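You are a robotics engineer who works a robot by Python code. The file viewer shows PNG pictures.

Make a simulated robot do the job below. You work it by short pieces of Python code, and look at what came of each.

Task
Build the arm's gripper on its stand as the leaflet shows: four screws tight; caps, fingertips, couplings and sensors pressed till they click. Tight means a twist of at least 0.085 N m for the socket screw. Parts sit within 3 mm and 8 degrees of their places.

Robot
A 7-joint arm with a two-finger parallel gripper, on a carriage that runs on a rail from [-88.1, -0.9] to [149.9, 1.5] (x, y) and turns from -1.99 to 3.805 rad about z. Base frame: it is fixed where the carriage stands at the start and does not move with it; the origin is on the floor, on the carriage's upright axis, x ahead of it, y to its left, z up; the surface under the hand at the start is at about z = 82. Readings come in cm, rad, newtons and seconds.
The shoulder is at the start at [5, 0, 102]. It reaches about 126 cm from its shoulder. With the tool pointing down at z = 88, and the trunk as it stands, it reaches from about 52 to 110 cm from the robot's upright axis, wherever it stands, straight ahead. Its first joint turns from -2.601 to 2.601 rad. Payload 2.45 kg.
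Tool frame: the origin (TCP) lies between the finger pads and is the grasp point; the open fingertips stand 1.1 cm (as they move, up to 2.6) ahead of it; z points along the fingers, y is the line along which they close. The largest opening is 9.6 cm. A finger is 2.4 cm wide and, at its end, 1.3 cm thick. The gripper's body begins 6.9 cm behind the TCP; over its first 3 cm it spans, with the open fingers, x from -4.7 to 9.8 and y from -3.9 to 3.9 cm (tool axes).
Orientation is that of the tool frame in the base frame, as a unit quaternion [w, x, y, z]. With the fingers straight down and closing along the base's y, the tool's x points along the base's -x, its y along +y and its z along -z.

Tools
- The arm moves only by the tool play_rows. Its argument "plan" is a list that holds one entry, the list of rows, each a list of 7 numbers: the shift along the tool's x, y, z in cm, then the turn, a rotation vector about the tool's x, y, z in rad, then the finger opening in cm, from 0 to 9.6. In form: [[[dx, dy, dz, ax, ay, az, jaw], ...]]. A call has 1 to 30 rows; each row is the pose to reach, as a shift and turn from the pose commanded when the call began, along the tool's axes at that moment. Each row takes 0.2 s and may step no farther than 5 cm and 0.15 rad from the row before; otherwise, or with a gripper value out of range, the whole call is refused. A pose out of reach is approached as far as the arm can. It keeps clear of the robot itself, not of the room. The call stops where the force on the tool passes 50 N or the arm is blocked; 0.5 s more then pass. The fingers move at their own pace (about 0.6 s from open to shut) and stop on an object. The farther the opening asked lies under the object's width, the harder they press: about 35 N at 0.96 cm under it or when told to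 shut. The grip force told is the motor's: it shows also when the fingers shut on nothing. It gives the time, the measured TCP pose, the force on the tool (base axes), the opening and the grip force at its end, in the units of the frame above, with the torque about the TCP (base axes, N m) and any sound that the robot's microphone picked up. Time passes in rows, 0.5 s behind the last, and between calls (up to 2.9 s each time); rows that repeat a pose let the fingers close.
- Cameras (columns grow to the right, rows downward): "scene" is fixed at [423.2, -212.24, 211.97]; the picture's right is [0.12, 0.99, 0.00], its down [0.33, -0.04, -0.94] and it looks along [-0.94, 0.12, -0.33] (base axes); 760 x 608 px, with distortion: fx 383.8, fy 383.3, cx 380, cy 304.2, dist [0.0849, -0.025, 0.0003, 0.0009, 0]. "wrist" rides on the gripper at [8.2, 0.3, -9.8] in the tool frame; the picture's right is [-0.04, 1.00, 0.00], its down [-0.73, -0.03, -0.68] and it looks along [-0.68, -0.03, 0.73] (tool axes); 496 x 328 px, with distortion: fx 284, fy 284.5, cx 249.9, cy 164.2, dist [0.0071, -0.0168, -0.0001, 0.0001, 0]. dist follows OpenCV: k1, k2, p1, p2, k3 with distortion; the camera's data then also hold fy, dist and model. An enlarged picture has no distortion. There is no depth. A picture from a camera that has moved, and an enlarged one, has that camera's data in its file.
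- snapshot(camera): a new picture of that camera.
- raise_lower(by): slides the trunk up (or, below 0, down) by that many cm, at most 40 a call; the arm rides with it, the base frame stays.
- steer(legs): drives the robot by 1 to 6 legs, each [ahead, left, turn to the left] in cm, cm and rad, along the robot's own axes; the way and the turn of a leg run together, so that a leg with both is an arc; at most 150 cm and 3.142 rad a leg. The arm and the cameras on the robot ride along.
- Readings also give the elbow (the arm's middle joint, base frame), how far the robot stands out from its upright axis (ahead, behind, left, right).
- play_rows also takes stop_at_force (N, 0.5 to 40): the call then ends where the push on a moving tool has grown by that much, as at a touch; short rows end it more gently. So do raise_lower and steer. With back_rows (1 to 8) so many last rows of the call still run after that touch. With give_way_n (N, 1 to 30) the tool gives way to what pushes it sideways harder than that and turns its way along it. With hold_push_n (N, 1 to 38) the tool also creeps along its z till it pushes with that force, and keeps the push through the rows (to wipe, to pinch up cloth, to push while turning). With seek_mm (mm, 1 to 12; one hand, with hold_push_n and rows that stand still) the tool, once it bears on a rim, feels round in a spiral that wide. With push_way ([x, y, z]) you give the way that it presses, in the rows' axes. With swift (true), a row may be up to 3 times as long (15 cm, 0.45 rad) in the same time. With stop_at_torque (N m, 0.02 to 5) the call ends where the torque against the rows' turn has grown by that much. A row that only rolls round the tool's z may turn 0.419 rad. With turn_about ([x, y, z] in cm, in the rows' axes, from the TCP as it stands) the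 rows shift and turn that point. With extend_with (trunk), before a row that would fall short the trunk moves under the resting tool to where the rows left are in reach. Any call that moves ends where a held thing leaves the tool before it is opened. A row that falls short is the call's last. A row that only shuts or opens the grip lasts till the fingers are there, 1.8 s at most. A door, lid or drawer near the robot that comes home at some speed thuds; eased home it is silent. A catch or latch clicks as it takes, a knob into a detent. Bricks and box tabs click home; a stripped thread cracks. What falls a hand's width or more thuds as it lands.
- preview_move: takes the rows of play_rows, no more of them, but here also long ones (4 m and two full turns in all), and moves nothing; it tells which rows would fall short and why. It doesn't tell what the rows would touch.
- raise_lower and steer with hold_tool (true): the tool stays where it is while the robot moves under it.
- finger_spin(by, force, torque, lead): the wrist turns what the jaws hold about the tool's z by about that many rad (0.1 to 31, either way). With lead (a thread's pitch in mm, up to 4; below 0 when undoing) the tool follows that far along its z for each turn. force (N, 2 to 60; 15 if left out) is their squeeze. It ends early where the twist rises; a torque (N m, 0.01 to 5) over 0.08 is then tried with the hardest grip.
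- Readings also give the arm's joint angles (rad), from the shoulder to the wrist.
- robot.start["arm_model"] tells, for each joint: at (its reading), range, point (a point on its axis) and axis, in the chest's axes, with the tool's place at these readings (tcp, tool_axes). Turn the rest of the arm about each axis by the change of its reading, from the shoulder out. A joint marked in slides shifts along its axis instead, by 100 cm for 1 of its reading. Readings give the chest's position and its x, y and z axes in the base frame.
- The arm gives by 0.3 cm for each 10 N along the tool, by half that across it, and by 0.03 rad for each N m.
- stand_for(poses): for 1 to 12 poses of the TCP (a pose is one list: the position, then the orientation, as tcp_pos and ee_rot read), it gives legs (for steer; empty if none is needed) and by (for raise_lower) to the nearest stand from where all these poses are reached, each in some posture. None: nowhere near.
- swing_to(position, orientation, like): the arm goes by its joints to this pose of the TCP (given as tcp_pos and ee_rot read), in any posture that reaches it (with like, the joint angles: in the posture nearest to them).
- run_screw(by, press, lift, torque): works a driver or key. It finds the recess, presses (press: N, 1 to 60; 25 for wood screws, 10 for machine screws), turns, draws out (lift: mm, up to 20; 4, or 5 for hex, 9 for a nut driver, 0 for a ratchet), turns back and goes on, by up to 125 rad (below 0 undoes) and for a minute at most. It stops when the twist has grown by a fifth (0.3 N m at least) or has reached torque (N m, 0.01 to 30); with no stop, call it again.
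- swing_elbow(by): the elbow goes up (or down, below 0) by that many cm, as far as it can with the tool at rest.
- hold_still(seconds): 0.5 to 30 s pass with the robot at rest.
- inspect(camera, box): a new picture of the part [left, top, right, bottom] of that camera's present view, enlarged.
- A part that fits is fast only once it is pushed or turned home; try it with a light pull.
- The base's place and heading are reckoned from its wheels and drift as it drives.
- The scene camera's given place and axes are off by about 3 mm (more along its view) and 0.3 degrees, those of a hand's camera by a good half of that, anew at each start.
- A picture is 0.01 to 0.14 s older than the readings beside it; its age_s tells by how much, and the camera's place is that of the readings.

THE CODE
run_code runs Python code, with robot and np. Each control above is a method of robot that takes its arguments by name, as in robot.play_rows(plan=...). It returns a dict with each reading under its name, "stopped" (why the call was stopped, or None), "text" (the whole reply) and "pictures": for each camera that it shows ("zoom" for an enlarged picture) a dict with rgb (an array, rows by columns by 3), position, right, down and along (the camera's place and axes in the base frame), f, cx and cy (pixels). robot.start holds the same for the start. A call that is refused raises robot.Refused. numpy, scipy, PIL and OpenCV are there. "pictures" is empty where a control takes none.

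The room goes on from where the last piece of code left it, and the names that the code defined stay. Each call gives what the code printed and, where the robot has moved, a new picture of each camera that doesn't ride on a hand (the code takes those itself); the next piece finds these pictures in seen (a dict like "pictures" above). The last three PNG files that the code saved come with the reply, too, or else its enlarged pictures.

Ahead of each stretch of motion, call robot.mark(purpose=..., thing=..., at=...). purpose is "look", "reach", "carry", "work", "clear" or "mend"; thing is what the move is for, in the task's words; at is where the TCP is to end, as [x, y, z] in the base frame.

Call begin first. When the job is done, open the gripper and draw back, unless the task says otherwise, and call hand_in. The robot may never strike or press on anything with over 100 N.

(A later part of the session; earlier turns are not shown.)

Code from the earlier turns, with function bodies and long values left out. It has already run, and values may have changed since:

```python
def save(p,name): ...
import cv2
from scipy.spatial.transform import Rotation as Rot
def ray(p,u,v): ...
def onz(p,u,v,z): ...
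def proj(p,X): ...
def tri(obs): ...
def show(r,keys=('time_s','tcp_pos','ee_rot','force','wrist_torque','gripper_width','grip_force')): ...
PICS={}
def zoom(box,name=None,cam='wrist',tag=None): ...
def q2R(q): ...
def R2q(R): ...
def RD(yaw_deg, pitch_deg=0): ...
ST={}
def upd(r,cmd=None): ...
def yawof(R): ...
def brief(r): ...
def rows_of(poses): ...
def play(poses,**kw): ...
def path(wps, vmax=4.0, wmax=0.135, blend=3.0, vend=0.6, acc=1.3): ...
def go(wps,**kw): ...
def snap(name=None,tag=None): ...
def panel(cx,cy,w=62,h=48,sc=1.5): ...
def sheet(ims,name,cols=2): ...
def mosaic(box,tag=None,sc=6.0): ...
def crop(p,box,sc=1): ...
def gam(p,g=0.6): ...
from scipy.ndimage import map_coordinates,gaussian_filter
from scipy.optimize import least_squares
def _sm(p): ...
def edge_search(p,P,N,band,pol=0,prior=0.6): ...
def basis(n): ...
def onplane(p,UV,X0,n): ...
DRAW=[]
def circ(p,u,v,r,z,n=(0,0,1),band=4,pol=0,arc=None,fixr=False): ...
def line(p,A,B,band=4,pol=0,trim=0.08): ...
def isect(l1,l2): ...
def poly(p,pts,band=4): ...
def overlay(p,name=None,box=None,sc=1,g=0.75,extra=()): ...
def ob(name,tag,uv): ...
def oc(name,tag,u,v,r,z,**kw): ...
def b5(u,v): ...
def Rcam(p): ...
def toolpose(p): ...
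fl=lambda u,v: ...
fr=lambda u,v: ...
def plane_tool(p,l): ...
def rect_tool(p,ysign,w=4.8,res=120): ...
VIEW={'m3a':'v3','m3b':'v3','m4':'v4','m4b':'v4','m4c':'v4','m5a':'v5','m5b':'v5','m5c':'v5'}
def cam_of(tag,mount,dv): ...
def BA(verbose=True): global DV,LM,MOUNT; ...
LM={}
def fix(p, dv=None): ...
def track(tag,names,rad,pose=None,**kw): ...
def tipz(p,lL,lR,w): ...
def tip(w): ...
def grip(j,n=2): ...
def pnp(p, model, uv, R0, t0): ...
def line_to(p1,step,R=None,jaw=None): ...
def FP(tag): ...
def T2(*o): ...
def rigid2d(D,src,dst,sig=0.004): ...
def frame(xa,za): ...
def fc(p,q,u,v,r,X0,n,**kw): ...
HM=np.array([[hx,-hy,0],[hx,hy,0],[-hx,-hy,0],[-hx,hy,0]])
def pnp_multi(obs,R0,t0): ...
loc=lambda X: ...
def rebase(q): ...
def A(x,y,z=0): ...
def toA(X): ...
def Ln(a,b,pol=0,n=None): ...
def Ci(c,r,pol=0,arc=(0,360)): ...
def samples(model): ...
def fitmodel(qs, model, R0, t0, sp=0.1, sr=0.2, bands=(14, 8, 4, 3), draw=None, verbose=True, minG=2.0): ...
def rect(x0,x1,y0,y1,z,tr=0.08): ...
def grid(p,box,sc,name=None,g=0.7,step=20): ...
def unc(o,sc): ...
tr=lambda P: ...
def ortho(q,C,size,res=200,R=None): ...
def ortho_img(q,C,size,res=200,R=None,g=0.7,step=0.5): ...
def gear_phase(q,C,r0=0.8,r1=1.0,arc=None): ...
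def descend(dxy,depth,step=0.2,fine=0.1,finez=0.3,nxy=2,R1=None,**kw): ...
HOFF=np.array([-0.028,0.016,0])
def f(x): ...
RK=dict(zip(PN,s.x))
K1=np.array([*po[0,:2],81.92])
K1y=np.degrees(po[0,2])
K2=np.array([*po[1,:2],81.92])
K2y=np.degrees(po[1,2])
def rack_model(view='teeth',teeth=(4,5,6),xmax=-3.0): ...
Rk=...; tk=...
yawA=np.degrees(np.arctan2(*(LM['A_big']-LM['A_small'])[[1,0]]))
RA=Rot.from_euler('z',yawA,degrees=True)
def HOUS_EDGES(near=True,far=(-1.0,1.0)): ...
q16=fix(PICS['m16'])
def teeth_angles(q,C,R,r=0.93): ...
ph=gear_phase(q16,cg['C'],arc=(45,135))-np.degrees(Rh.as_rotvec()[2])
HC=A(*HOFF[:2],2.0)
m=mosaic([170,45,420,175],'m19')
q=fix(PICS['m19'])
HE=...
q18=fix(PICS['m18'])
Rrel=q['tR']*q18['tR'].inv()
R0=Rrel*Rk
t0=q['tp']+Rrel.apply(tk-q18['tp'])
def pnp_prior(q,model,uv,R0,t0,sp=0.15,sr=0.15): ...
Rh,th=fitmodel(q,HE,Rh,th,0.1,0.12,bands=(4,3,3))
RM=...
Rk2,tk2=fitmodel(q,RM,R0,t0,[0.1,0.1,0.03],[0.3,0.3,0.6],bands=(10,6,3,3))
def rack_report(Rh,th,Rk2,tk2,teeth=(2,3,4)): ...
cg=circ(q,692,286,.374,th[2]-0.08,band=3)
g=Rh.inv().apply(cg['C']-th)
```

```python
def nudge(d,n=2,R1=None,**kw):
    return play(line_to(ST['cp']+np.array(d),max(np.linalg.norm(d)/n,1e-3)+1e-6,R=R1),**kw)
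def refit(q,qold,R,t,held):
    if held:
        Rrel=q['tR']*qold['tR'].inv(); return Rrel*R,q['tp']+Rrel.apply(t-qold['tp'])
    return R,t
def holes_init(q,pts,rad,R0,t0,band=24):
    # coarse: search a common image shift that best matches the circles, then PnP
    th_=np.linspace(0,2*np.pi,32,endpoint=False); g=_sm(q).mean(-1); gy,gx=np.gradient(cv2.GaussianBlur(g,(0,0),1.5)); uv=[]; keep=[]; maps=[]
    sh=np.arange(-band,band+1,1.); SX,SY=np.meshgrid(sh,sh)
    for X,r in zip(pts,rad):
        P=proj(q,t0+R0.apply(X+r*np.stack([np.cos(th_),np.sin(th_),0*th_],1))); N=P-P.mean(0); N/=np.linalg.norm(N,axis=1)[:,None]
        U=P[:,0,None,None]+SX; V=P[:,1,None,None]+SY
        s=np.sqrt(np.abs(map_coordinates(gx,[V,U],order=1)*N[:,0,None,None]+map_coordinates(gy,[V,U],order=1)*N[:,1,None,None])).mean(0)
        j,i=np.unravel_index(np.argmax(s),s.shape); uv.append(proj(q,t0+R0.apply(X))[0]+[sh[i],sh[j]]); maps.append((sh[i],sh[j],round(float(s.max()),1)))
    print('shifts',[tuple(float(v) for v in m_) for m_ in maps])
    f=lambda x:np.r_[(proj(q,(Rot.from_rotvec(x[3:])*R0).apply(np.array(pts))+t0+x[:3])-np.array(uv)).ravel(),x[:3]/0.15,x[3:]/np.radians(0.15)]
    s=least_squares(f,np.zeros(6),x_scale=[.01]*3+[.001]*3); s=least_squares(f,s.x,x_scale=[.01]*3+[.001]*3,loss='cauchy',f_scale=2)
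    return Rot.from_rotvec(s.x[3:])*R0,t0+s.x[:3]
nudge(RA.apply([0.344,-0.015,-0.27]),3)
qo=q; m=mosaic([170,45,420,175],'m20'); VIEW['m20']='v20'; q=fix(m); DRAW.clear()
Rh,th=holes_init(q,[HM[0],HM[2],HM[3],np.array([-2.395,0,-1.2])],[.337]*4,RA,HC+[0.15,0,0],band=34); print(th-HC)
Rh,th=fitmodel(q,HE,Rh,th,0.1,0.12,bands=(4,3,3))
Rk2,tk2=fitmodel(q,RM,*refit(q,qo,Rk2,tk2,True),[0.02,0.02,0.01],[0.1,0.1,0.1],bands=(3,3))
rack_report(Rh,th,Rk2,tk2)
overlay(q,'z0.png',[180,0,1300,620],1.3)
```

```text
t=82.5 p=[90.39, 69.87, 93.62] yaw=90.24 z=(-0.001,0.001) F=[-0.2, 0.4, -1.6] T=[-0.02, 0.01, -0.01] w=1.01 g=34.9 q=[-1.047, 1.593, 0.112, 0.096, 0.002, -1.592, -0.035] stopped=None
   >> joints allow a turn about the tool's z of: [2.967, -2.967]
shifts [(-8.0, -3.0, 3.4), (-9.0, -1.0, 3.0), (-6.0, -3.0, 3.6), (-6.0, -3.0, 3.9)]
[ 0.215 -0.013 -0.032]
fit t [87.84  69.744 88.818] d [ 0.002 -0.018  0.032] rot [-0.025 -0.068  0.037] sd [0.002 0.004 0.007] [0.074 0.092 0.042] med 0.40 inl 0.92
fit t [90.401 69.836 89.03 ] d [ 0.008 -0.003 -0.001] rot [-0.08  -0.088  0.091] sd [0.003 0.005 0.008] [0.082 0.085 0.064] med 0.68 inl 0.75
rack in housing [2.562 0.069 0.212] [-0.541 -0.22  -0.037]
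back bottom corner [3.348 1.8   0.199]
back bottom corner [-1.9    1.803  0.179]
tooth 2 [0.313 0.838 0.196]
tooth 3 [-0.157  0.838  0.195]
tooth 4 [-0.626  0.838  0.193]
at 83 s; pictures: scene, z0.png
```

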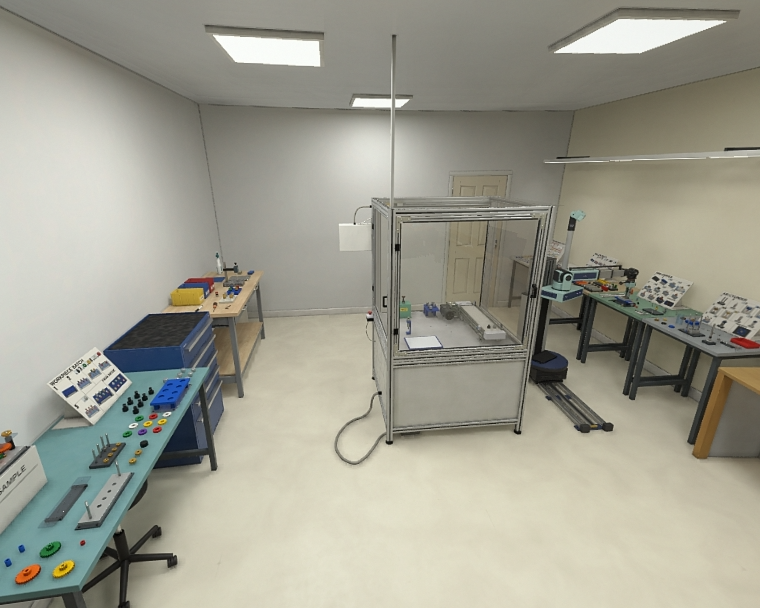

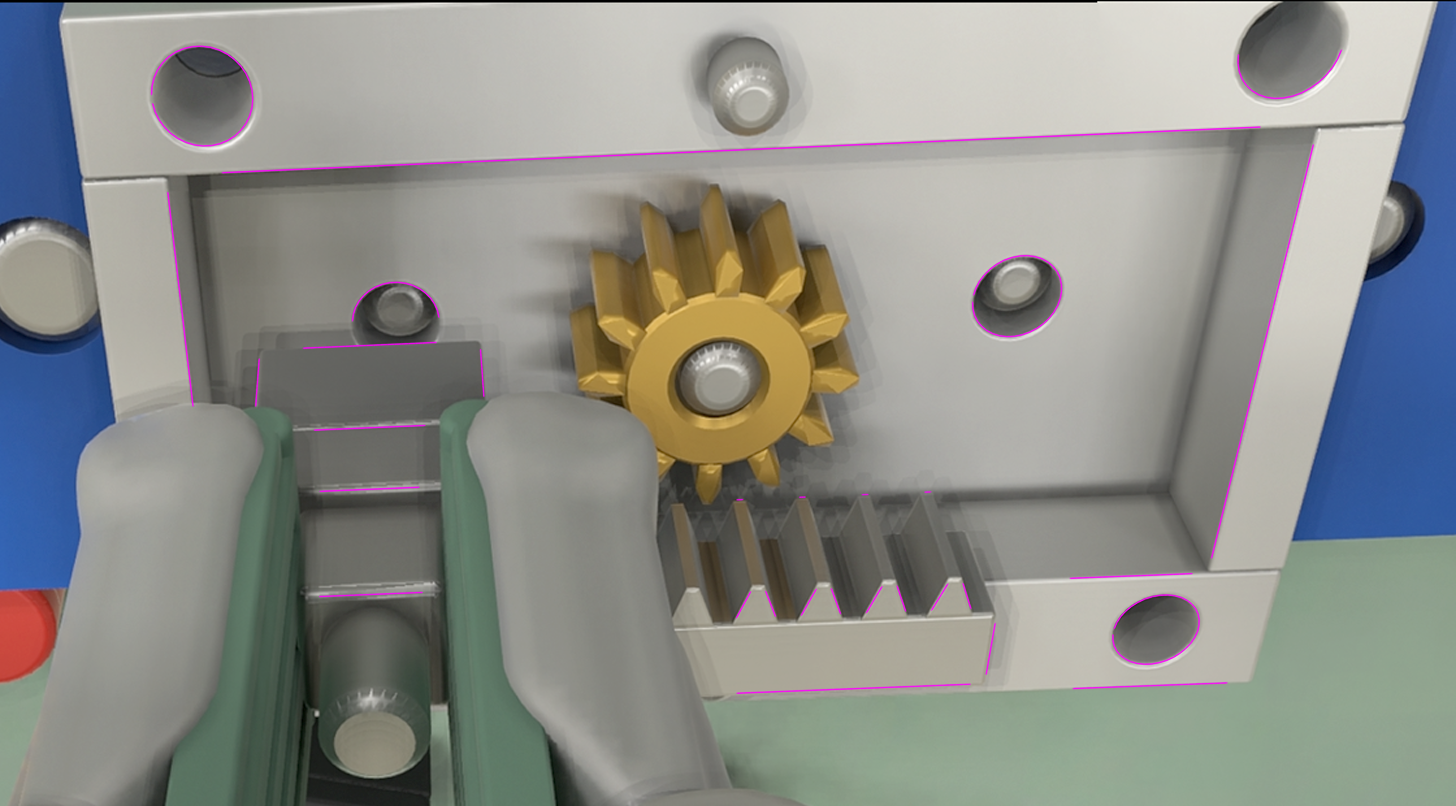

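```python
c=ST['cp'].copy(); d=np.array([-0.025,-0.085,0])
poses=[(c+d+[0,0,-z],ST['cR'],0.1) for z in(0.03,0.12,0.24,0.38,0.55,0.75,0.95,1.15,1.3,1.42,1.52)]
r=play(poses,stop_at_force=5)
qo=q; m=mosaic([170,45,430,175],'m21'); VIEW['m21']='v21'; q=fix(m); DRAW.clear()
Rh,th=holes_init(q,[HM[0],HM[2],HM[3],np.array([-2.395,0,-1.2])],[.337]*4,RA,HC+[0.15,0,0],band=34); print(th-HC)
Rh,th=fitmodel(q,HE,Rh,th,0.1,0.12,bands=(4,3,3))
Rk2,tk2=fitmodel(q,RM,*refit(q,qo,Rk2,tk2,True),[0.02,0.02,0.01],[0.1,0.1,0.1],bands=(3,3))
rack_report(Rh,th,Rk2,tk2)
save(crop(m,[140,0,1400,700],1.1),'z0.png')
```

```text
t=84.0 p=[90.48, 69.87, 93.51] yaw=90.24 z=(-0.004,0.001) F=[0.1, 0.1, -0.6] T=[0.03, -0.02, 0.0] w=1.01 g=34.7 q=[-1.045, 1.59, 0.11, 0.096, 0.003, -1.59, -0.035] stopped=stopped in row 5: the force on the tool changed by as much as was asked; the commanded pose now lies on the row's line, as far along as the tool got
   >> joints allow a turn about the tool's z of: [2.967, -2.967] | stopped in row 5: the force on the tool changed by as much as was asked; the commanded pose now lies on the row's line, as far along as the tool got
shifts [(-2.0, 4.0, 3.3), (-4.0, 4.0, 3.6), (-3.0, 3.0, 3.6), (-2.0, 3.0, 3.9)]
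[ 0.171  0.037 -0.005]
fit t [87.795 69.805 88.826] d [ 0.001 -0.007  0.013] rot [ 0.028 -0.036  0.028] sd [0.002 0.004 0.008] [0.071 0.092 0.042] med 0.36 inl 0.90
fit t [90.396 69.817 88.882] d [-0.006  0.035  0.007] rot [ 0.134  0.097 -0.158] sd [0.003 0.006 0.008] [0.076 0.086 0.069] med 0.73 inl 0.73
rack in housing [ 2.602 -0.01   0.056] [-0.405 -0.069 -0.173]
back bottom corner [3.392 1.719 0.045]
back bottom corner [-1.856  1.735  0.038]
tooth 2 [0.354 0.764 0.048]
tooth 3 [-0.116  0.766  0.047]
tooth 4 [-0.585  0.767  0.047]
at 84 s; pictures: scene, z0.png
```

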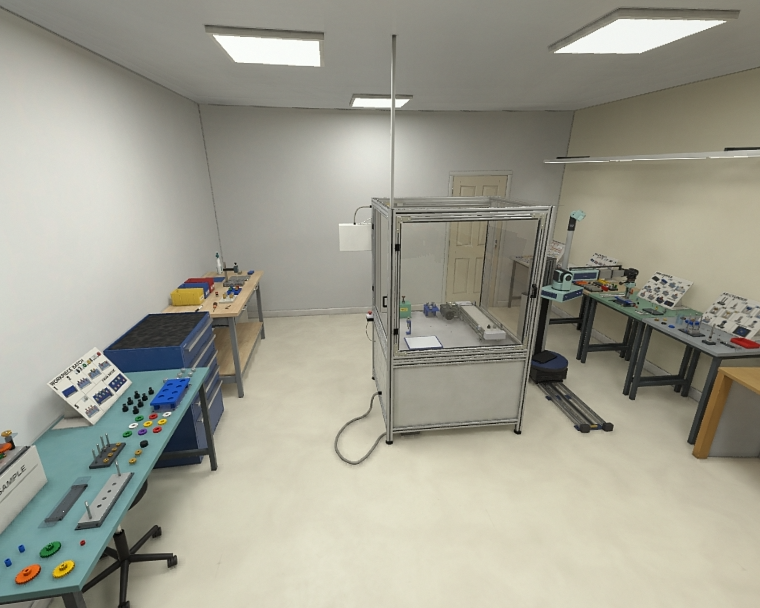

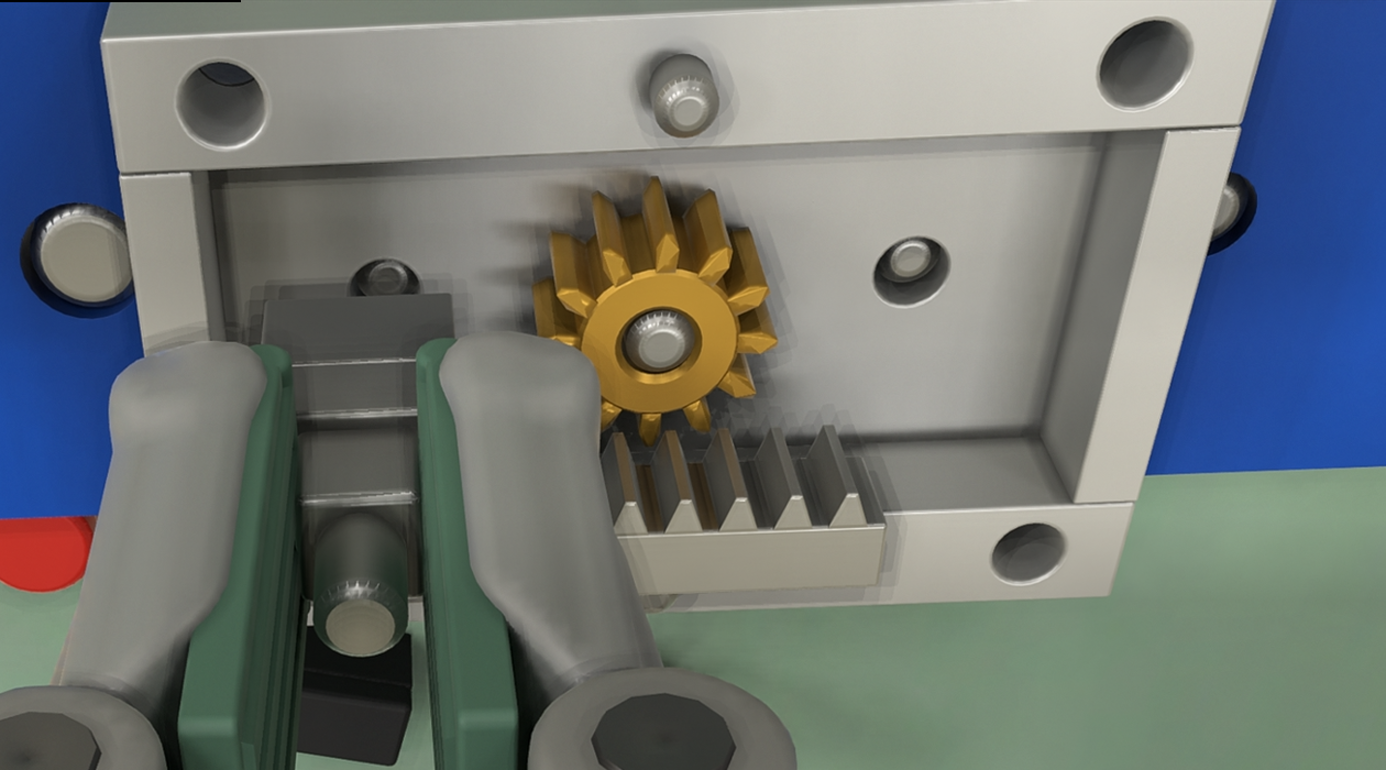

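```python
def meas_rack(tag,box=[170,45,430,175],holes=None,HEm=None,RMm=None):
    global q,Rh,th,Rk2,tk2
    qo=q; m=mosaic(box,tag); q=fix(m); DRAW.clear()
    Rh,th=holes_init(q,holes or [HM[0],HM[2],HM[3],np.array([-2.395,0,-1.2])],[.337]*4,RA,HC+[0.1,0,0],band=36); print(th-HC)
    Rh,th=fitmodel(q,HEm or HE,Rh,th,0.1,0.12,bands=(4,3,3),verbose=False)
    Rk2,tk2=fitmodel(q,RMm or RM,*refit(q,qo,Rk2,tk2,True),[0.02,0.02,0.01],[0.1,0.1,0.1],bands=(4,3,3))
    rack_report(Rh,th,Rk2,tk2); return m
nudge([-0.08,-0.035,0.02],1)
m=meas_rack('m22'); save(crop(m,[480,150,900,560],2.5),'z0.png')
```

```text
t=84.3 p=[90.47, 69.88, 93.51] yaw=90.24 z=(-0.004,0.001) F=[-0.1, 0.1, -0.8] T=[-0.03, 0.01, 0.01] w=1.01 g=34.6 q=[-1.045, 1.59, 0.11, 0.096, 0.003, -1.59, -0.035] stopped=None
   >> joints allow a turn about the tool's z of: [2.967, -2.967]
shifts [(-7.0, 4.0, 3.4), (-10.0, 5.0, 3.6), (-7.0, 3.0, 3.6), (-7.0, 4.0, 3.8)]
[ 0.165  0.044 -0.015]
fit t [90.393 69.829 88.881] d [ 0.001  0.002 -0.001] rot [ 0.071  0.009 -0.064] sd [0.003 0.006 0.008] [0.075 0.085 0.069] med 0.72 inl 0.68
rack in housing [ 2.603 -0.002  0.059] [-0.345 -0.09  -0.251]
back bottom corner [3.395 1.726 0.05 ]
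back bottom corner [-1.853  1.749  0.041]
tooth 2 [0.356 0.775 0.051]
tooth 3 [-0.113  0.778  0.05 ]
tooth 4 [-0.583  0.78   0.049]
at 84 s; pictures: scene, z0.png
```

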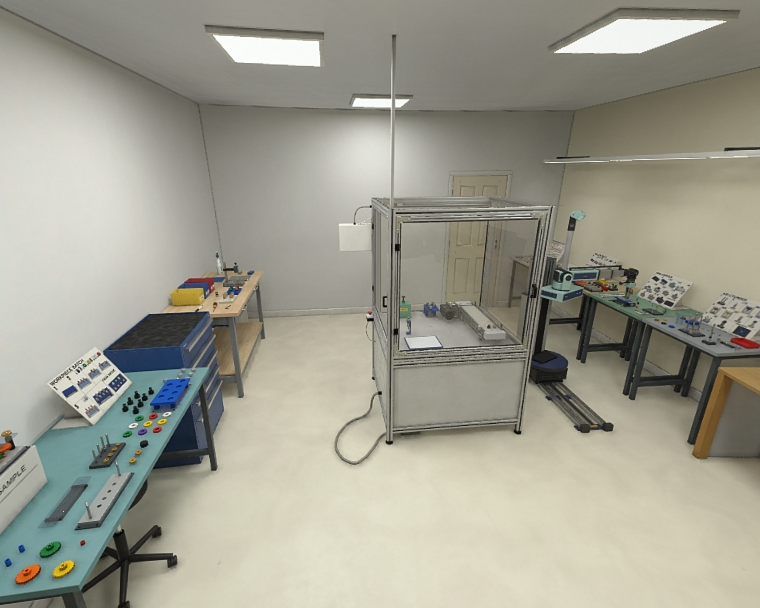

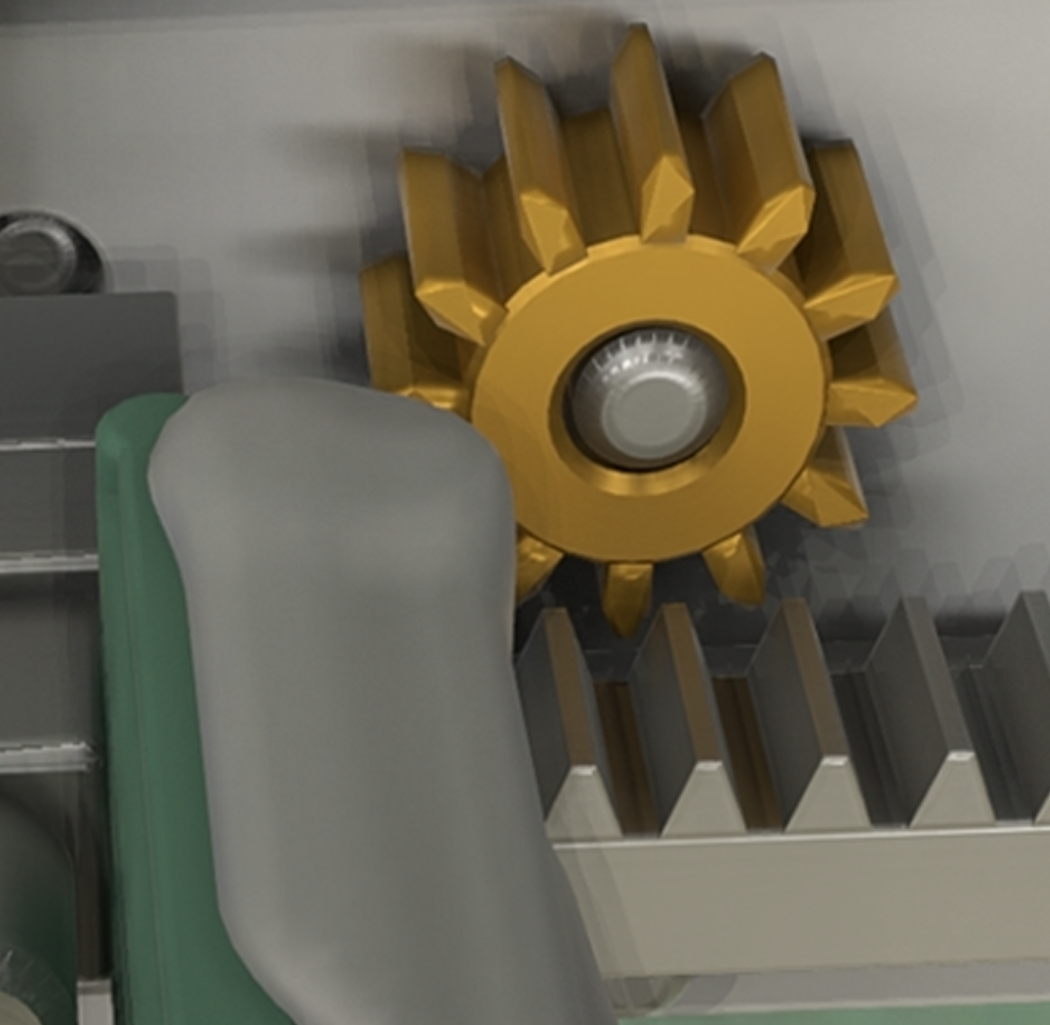

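```python
DRAW.clear()
cg=circ(q,*proj(q,th+[0,0,-.08])[0],.374,th[2]-0.08,band=4); print('gear',Rh.inv().apply(cg['C']-th),cg['r'])
ex=[tk2+Rk2.apply(np.array([[-4.46,RK['yr'],0],[-2,RK['yr'],0]]))]
for i in range(2,7):
    x=-RK['t0']-i*RK['pit']; ex.append(tk2+Rk2.apply(np.array([[x+.165,RK['yr'],0],[x+.04,RK['yt'],0],[x-.04,RK['yt'],0],[x-.165,RK['yr'],0]])))
t_=np.linspace(0,2*np.pi,100); ex.append(cg['C']+1.04*np.stack([np.cos(t_),np.sin(t_),0*t_],1))
overlay(q,'z0.png',[560,150,1000,500],3,g=0.6,extra=ex)
```

```text
gear [ 0.017  0.016 -0.08 ] 0.3762622957842132
at 84 s; pictures: z0.png
```

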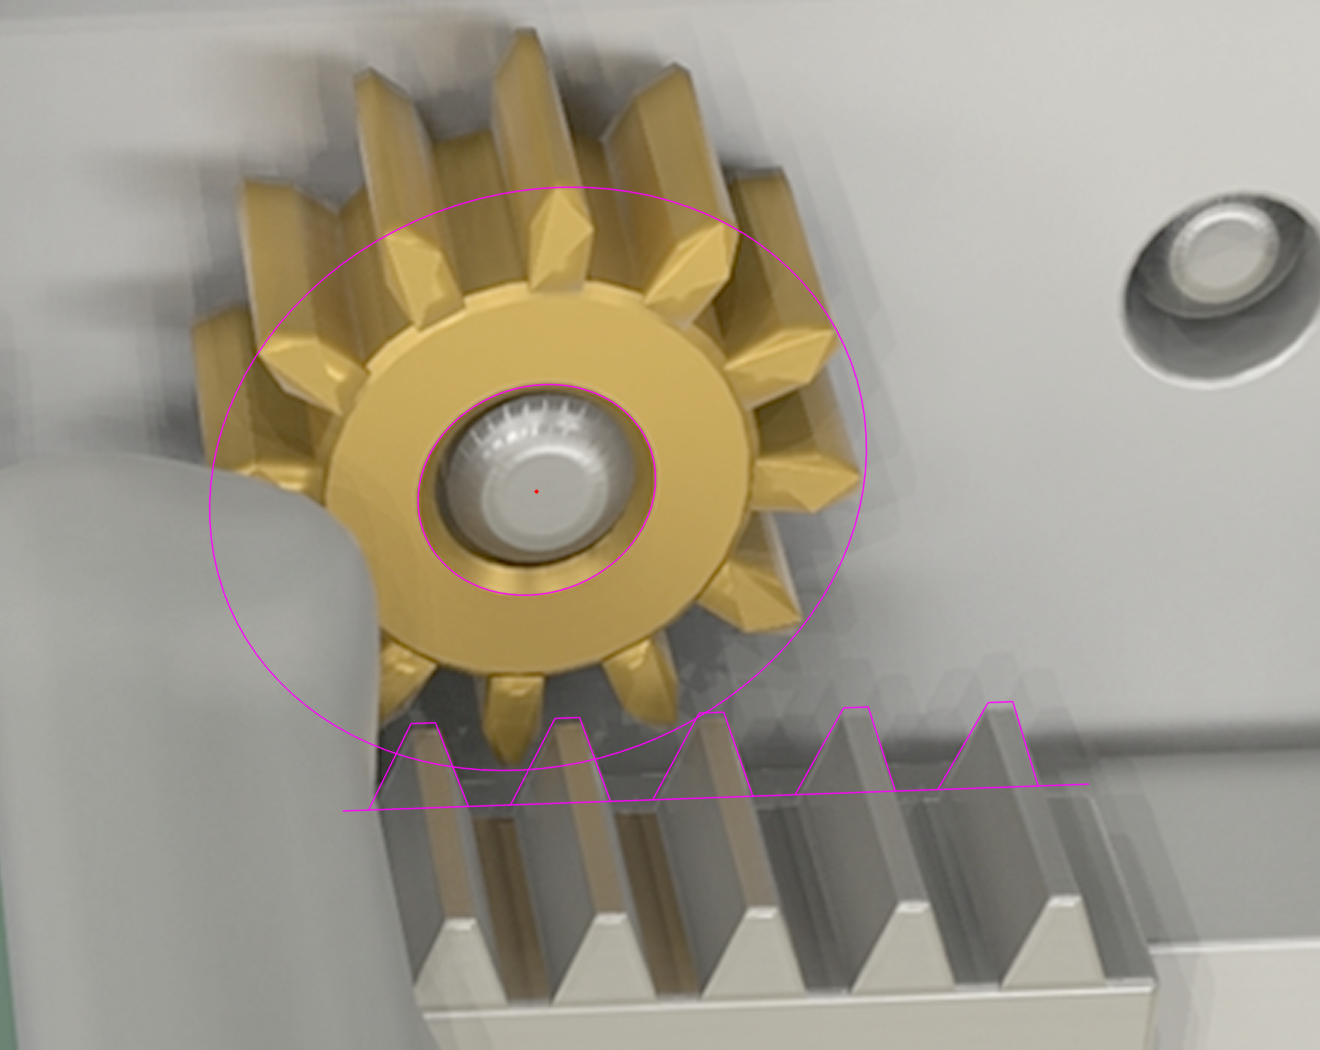

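```python
c=ST['cp'].copy(); d=np.array([-0.03,-0.02,0])
poses=[(c+d+[0,0,-z],ST['cR'],0.1) for z in(0.08,0.16,0.25,0.36,0.5,0.66,0.82,0.98,1.12,1.24,1.34,1.42)]
r=play(poses,stop_at_force=6)
m=meas_rack('m23',box=[170,50,440,180]); save(crop(m,[140,0,1460,700],1.1),'z0.png')
```

```text
t=87.1 p=[90.36, 69.73, 92.31] yaw=90.24 z=(-0.003,-0.000) F=[-0.3, -1.7, 3.7] T=[-0.05, -0.01, -0.01] w=1.01 g=35.0 q=[-1.047, 1.573, 0.11, 0.096, 0.003, -1.574, -0.035] stopped=None
   >> joints allow a turn about the tool's z of: [2.967, -2.967]
shifts [(-15.0, -1.0, 3.2), (-22.0, -2.0, 3.5), (-16.0, -6.0, 3.5), (-16.0, -4.0, 3.7)]
[ 0.226  0.031 -0.119]
fit t [90.376 69.726 87.654] d [-0.011  0.004  0.006] rot [ 0.152  0.079 -0.076] sd [0.003 0.007 0.009] [0.083 0.086 0.067] med 0.95 inl 0.55
rack in housing [ 2.519 -0.089 -1.075] [-0.353 -0.042 -0.34 ]
back bottom corner [ 3.314  1.637 -1.085]
back bottom corner [-1.934  1.668 -1.089]
tooth 2 [ 0.274  0.691 -1.081]
tooth 3 [-0.196  0.694 -1.082]
tooth 4 [-0.665  0.697 -1.082]
at 87 s; pictures: scene, z0.png
```

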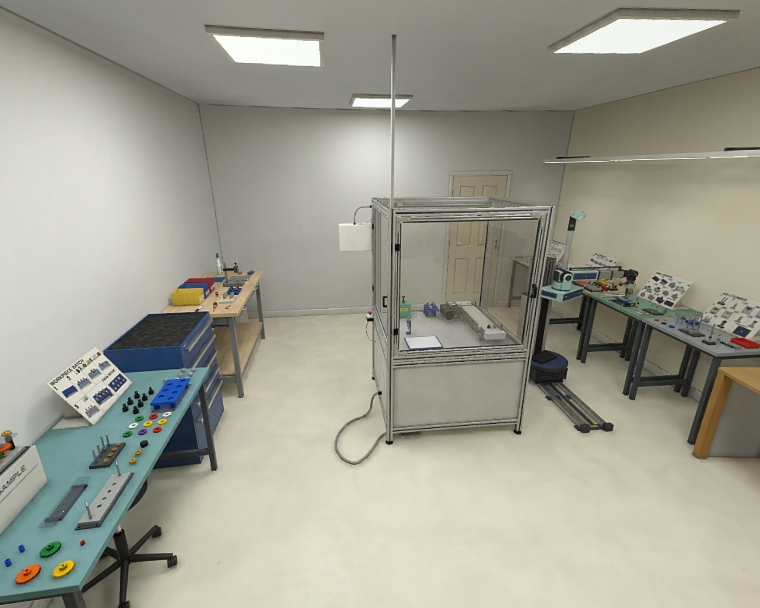

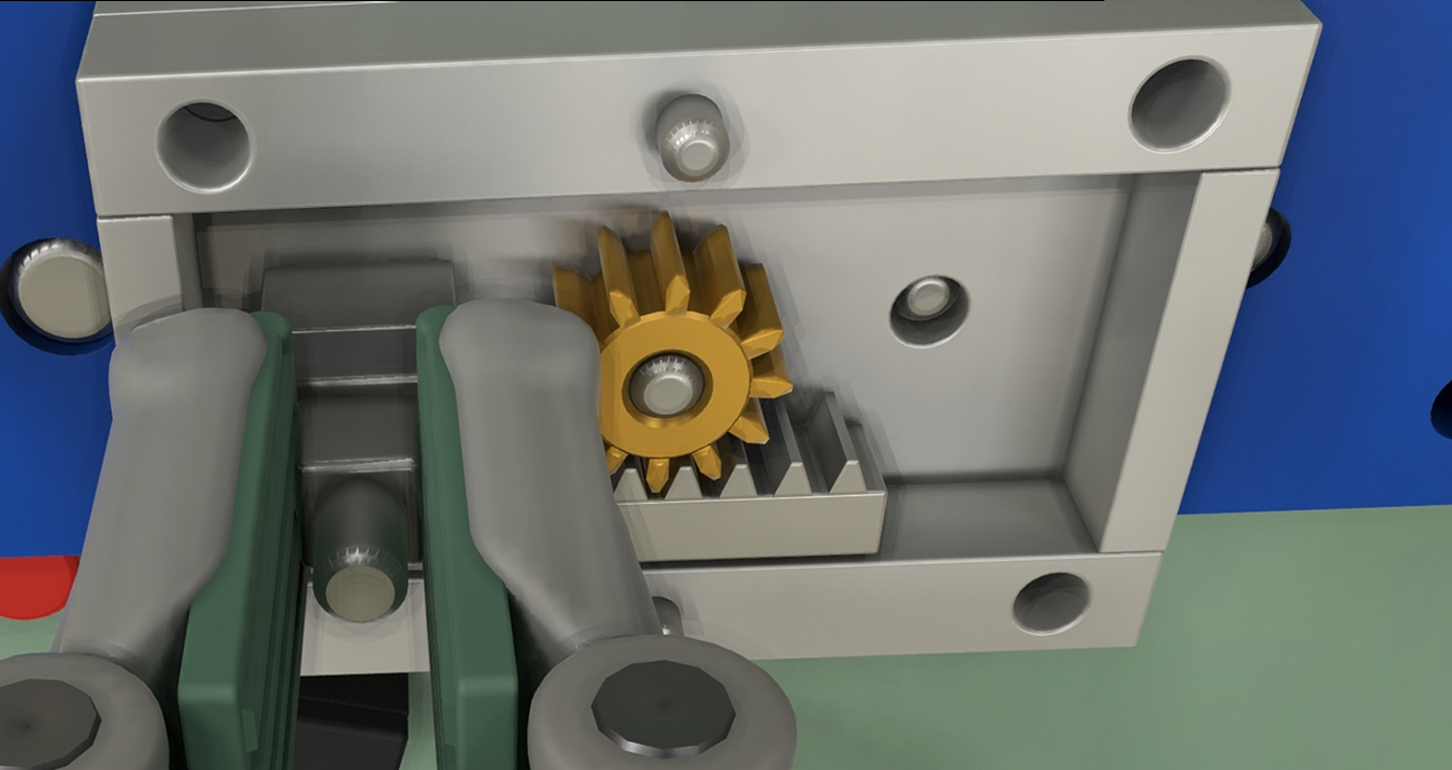

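```python
robot.mark(purpose='clear',thing='the first rack',at=[90.2,69.8,96])
ST['cp']=A(2.52,0,0)*[1,1,0]+[0,0,92.1]; ST['cR']=q['tR']
p0=ST['cp'].copy(); grip(2.2,1)
m=mosaic([170,50,440,180],'m24'); save(crop(m,[140,0,1460,700],1.1),'z1.png')
robot.mark(purpose='reach',thing='the second rack',at=list(K2+[0,0,4.68]))
go([(p0+[0,0,4.6],RD(90.4),2.2),(K2+[-1,-1,11.5],RD(K2y-90),2.2),(K2+[0,0,7.6],RD(K2y-90),2.2)])
snap('w0.png'); m=mosaic([215,55,375,150],'m25'); VIEW['m25']='v25'; save(crop(m,[0,0,960,570],1.4),'z0.png')
q=fix(m); print(q['tp']-K2,np.degrees((q['tR']*RD(K2y-90).inv()).as_rotvec()))
```

```text
t=88.3 p=[90.36, 69.72, 92.31] yaw=90.24 z=(-0.001,0.001) F=[-0.3, 0.3, 0.4] T=[-0.02, -0.02, 0.03] w=2.24 g=0.0 q=[-1.047, 1.573, 0.11, 0.094, 0.003, -1.573, -0.035] stopped=None
   >> mean force: [-0.21, 0.2, 0.05] | joints allow a turn about the tool's z of: [2.967, -2.967]
t=91.4 p=[112.4, 91.15, 89.64] yaw=62.36 z=(-0.001,0.006) F=[-0.2, 0.1, 0.4] T=[0.01, -0.02, -0.02] w=2.24 g=0.1 q=[-0.808, 1.545, 0.232, 0.218, 0.002, -1.538, 0.216] stopped=None
   >> joints allow a turn about the tool's z of: [2.793, -3.142]
[ 0.028 -0.043  7.877] [0.308 0.017 0.078]
at 91 s; pictures: scene, z1.png, w0.png, z0.png
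```

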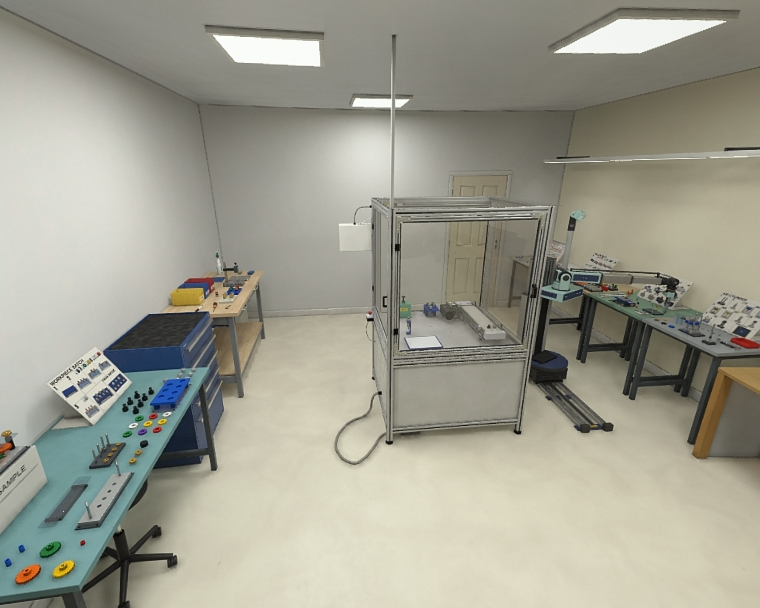

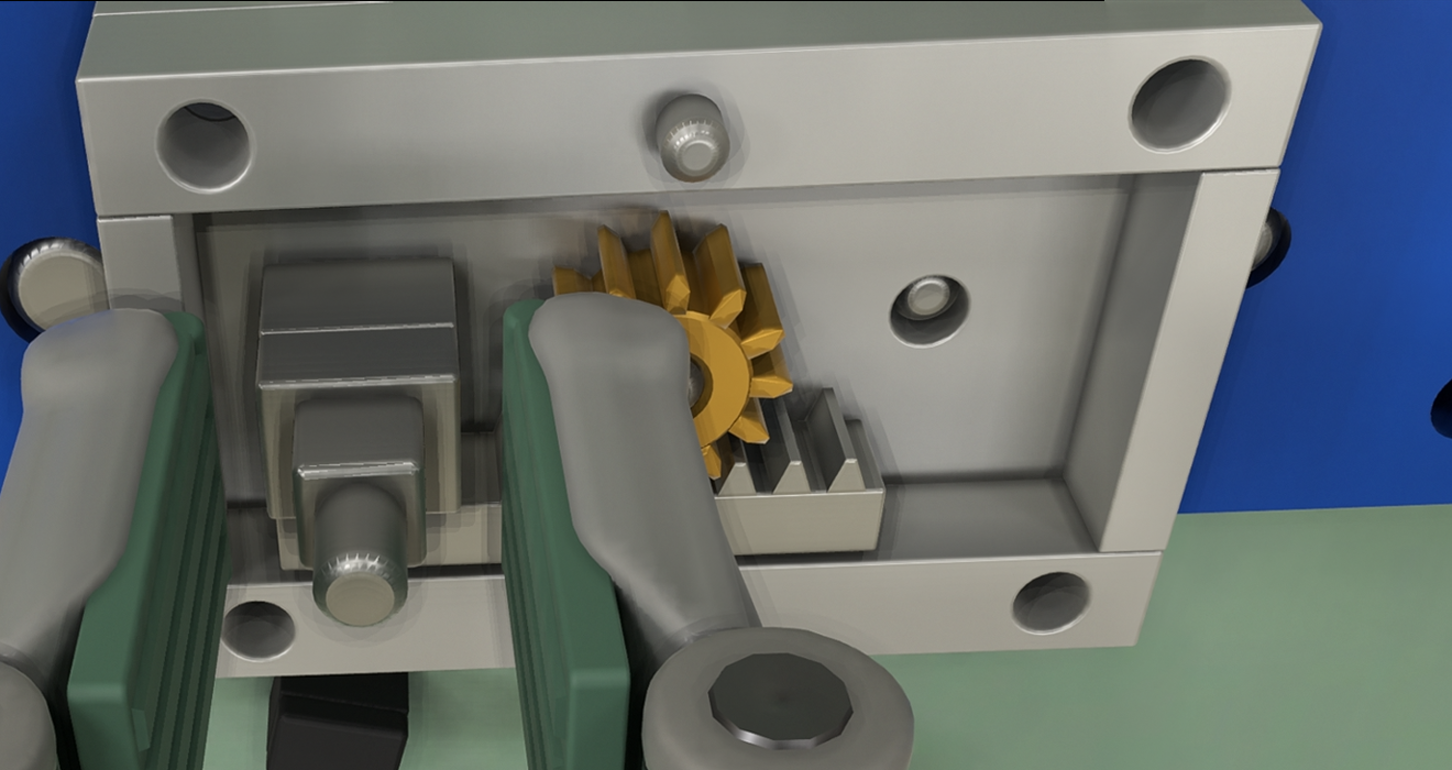

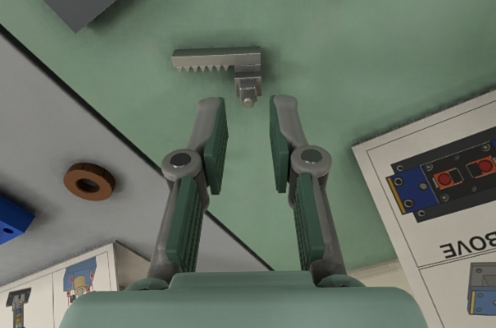

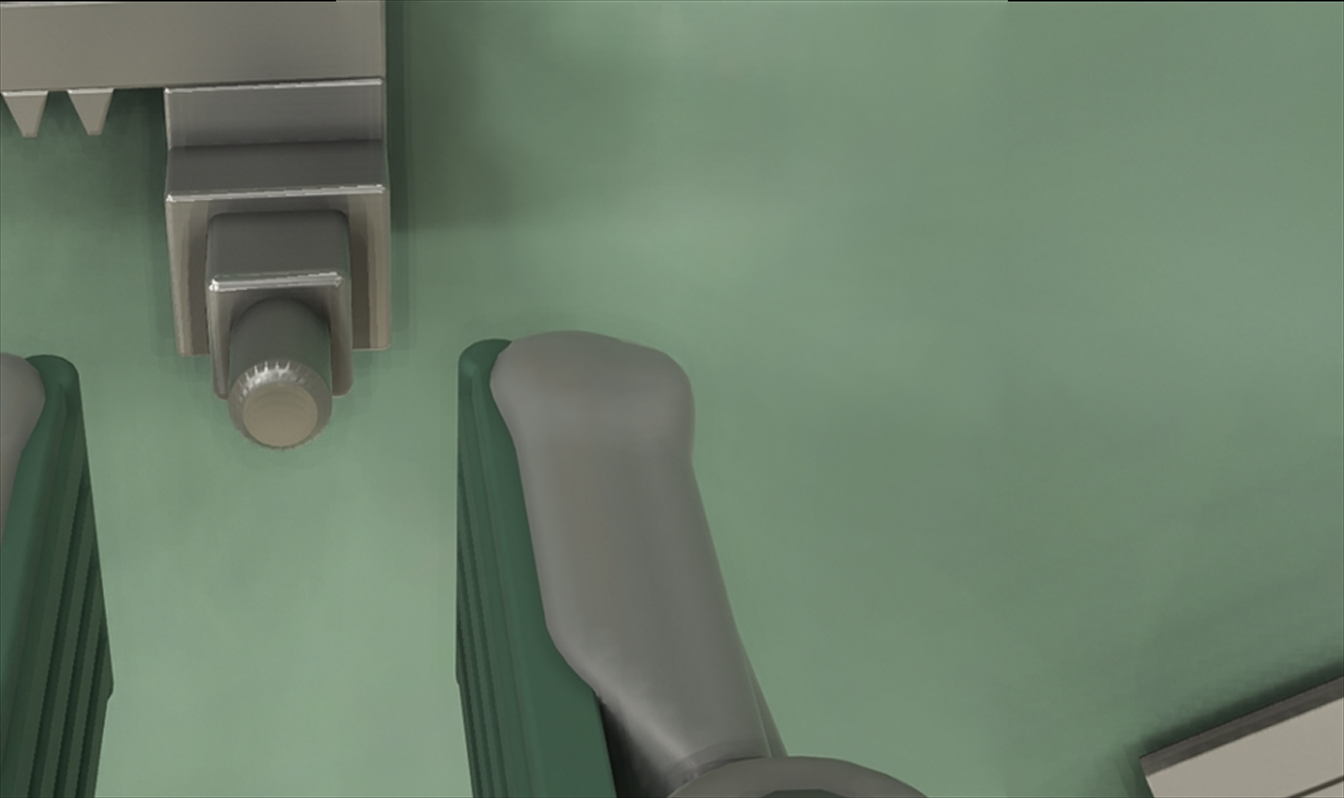

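```python
q24=fix(PICS['m24']); DRAW.clear()
HE2=HE+[Ci(HM[1],.337),Ln([-4.2,-2.882,0],[4.2,-2.882,0]),Ln([-2.8,1.797,0],[-0.8,1.797,0]),Ln([2,1.797,0],[3.5,1.797,0])]
HE2=[e for e in HE2 if not(e[0]=='c' and abs(e[1][0]-2.395)<.01)]
Rh,th=fitmodel(q24,HE2,Rh,th,0.1,0.12,bands=(6,4,3,3))
RM24=[e for e in rack_model(teeth=(5,6),xmax=-3.0) if e[0]=='l']+[Ln([RK['bx'],-RK['by'],.1],[RK['bx'],-RK['by'],1.7]),Ln([-RK['bx'],-RK['by'],.1],[-RK['bx'],-RK['by'],1.7]),Ln([.5,RK['yb'],RK['h1']],[.75,RK['yb'],RK['h1']]),Ln([-.6,RK['yb'],RK['h1']],[-1.1,RK['yb'],RK['h1']])]
Ra_,ta_=fitmodel(q24,RM24,Rh,th+Rh.apply([2.52,-0.02,-1.17]),[0.1,0.1,0.1],[0.05,0.05,0.6],bands=(8,5,3,3)); rack_report(Rh,th,Ra_,ta_)
overlay(q24,'z1.png',[140,0,1460,700],1.1)
m=mosaic([160,35,290,125],'m25'); q=fix(m); DRAW.clear()
def rack_back(teeth=(0,1,2,3,4,5,6),xmax=0.7,sides=True):
    k=RK; L,bx,yb,yr,yt,by,h1,h2,s,h3,h4=[k[n] for n in('L','bx','yb','yr','yt','by','h1','h2','s','h3','h4')]
    M=[Ln([-L,yr+.06,h1],[-L,yb-.06,h1]),Ln([-L+.08,yb,h1],[xmax,yb,h1]),Ln([-L+.08,yb,0],[0.7,yb,0]),Ln([bx,yb,.1],[bx,yb,h1-.1]),Ln([-L,yb,.1],[-L,yb,h1-.1]),Ln([-.4,by,h2],[.4,by,h2]),Ln([-.35,s,h3],[.35,s,h3]),Ln([-.4,yr,h1],[.4,yr,h1])]
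    for i in teeth:
        x=-k['t0']-i*k['pit']; M+=[Ln([x+.045,yt+.03,h1],[x+.15,yr-.03,h1]),Ln([x-.045,yt+.03,h1],[x-.15,yr-.03,h1])]
    return M
R0=Rot.from_euler('z',K2y,degrees=True)
Rk,tk=pnp_prior(q,np.array([[0,0,RK['h4']],[-RK['t0'],RK['yt'],RK['h1']]]),np.array([(280/1.4+330,416/1.4+120),(94/1.4+330,135/1.4+120)]),R0,K2,0.15,0.05)
Rk,tk=fitmodel(q,rack_back(),Rk,tk,0.1,[0.12,0.12,0.5],bands=(8,5,3,3))
print('rack in tool',q['tR'].inv().apply(tk-q['tp']),np.degrees(Rk.as_rotvec()))
overlay(q,'z0.png',sc=1.6)
```

```text
fit t [87.853 69.804 88.718] d [-0.002  0.014 -0.009] rot [-0.069  0.001 -0.022] sd [0.002 0.004 0.006] [0.052 0.063 0.036] med 0.32 inl 0.87
fit t [90.388 69.742 87.612] d [ 0.014 -0.065  0.062] rot [ 0.027 -0.007 -0.164] sd [0.002 0.009 0.012] [0.048 0.049 0.069] med 0.66 inl 0.68
rack in housing [ 2.534 -0.085 -1.108] [ 0.026 -0.007 -0.164]
back bottom corner [ 3.323  1.644 -1.107]
back bottom corner [-1.924  1.659 -1.108]
tooth 2 [ 0.286  0.689 -1.108]
tooth 3 [-0.184  0.69  -1.108]
tooth 4 [-0.653  0.691 -1.108]
fit t [112.395  91.058  82.028] d [-0.011 -0.008  0.041] rot [ 0.028  0.042 -0.123] sd [0.007 0.005 0.017] [0.11  0.112 0.095] med 0.57 inl 0.70
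rack in tool [ 0.072 -0.006  7.769] [  0.061  -0.02  152.089]
at 91 s; pictures: z1.png, z0.png
```

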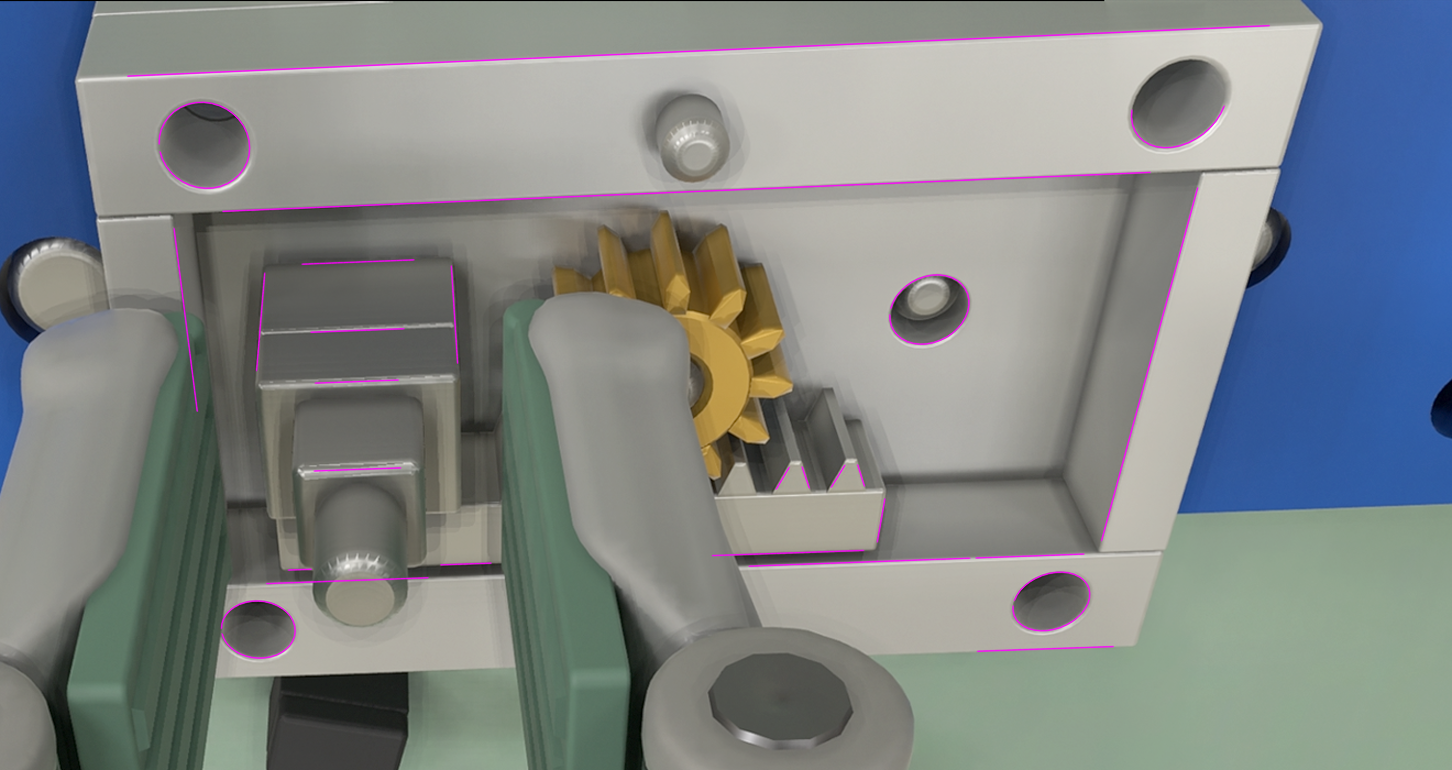

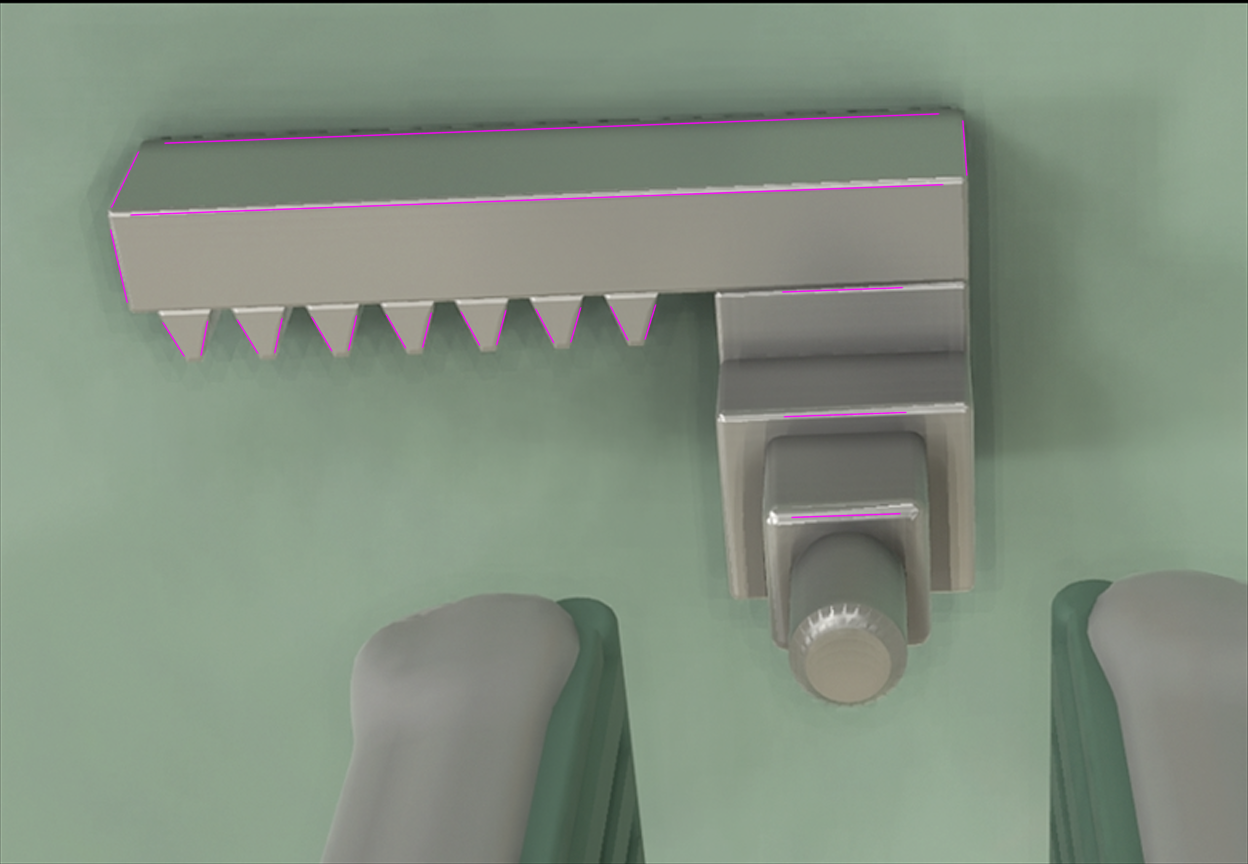

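```python
for k in RK:
    if k!='zt': RK[k]*=1.0045
Rk,tk=fitmodel(q,rack_back(),Rk,tk,0.1,[0.12,0.12,0.5],bands=(5,3,3)); rel=q['tR'].inv().apply(tk-q['tp']); print(rel)
rebase(q)
go([(tk+[0,0,4.64],RD(np.degrees(Rk.as_rotvec()[2])-90),2.2)])
grip(0.1,1)
m=mosaic([140,50,290,150],'m26'); q26=fix(m); DRAW.clear()
RB=rack_back(teeth=(4,5,6),xmax=-2.6)
Rk,tk=fitmodel(q26,RB,Rk,q26['tp']+q26['tR'].apply([0.03,0,4.62]),0.15,[0.15,0.15,0.6],bands=(16,10,5,3,3)); print(q26['tR'].inv().apply(tk-q26['tp']),np.degrees(Rk.as_rotvec()[2])-yawof(q26['tR']))
overlay(q26,'z0.png',sc=1.5)
```

```text
fit t [112.411  91.089  81.96 ] d [ 0.016  0.031 -0.068] rot [ 0.013  0.055 -0.011] sd [0.007 0.005 0.016] [0.11  0.112 0.097] med 0.59 inl 0.69
[ 0.037 -0.006  7.837]
t=92.7 p=[112.52, 91.28, 86.4] yaw=61.85 z=(-0.001,0.006) F=[0.0, 0.0, -0.1] T=[0.01, -0.01, 0.0] w=2.24 g=0.0 q=[-0.808, 1.51, 0.234, 0.22, 0.002, -1.504, 0.225] stopped=None
   >> joints allow a turn about the tool's z of: [2.793, -3.142]
t=93.2 p=[112.51, 91.29, 86.41] yaw=61.85 z=(0.001,0.005) F=[-0.3, 0.6, 0.1] T=[-0.05, -0.01, 0.0] w=0.99 g=35.4 q=[-0.81, 1.51, 0.234, 0.22, 0.002, -1.504, 0.225] stopped=None
   >> mean force: [-0.08, -0.17, 0.22] | joints allow a turn about the tool's z of: [2.793, -3.142]
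fit t [112.482  91.136  81.923] d [-0.041 -0.086 -0.033] rot [-0.132  0.128 -0.14 ] sd [0.008 0.005 0.015] [0.131 0.132 0.095] med 0.62 inl 0.65
[ 0.125 -0.004  4.652] 90.1188886212447
at 93 s; pictures: scene, z0.png
```

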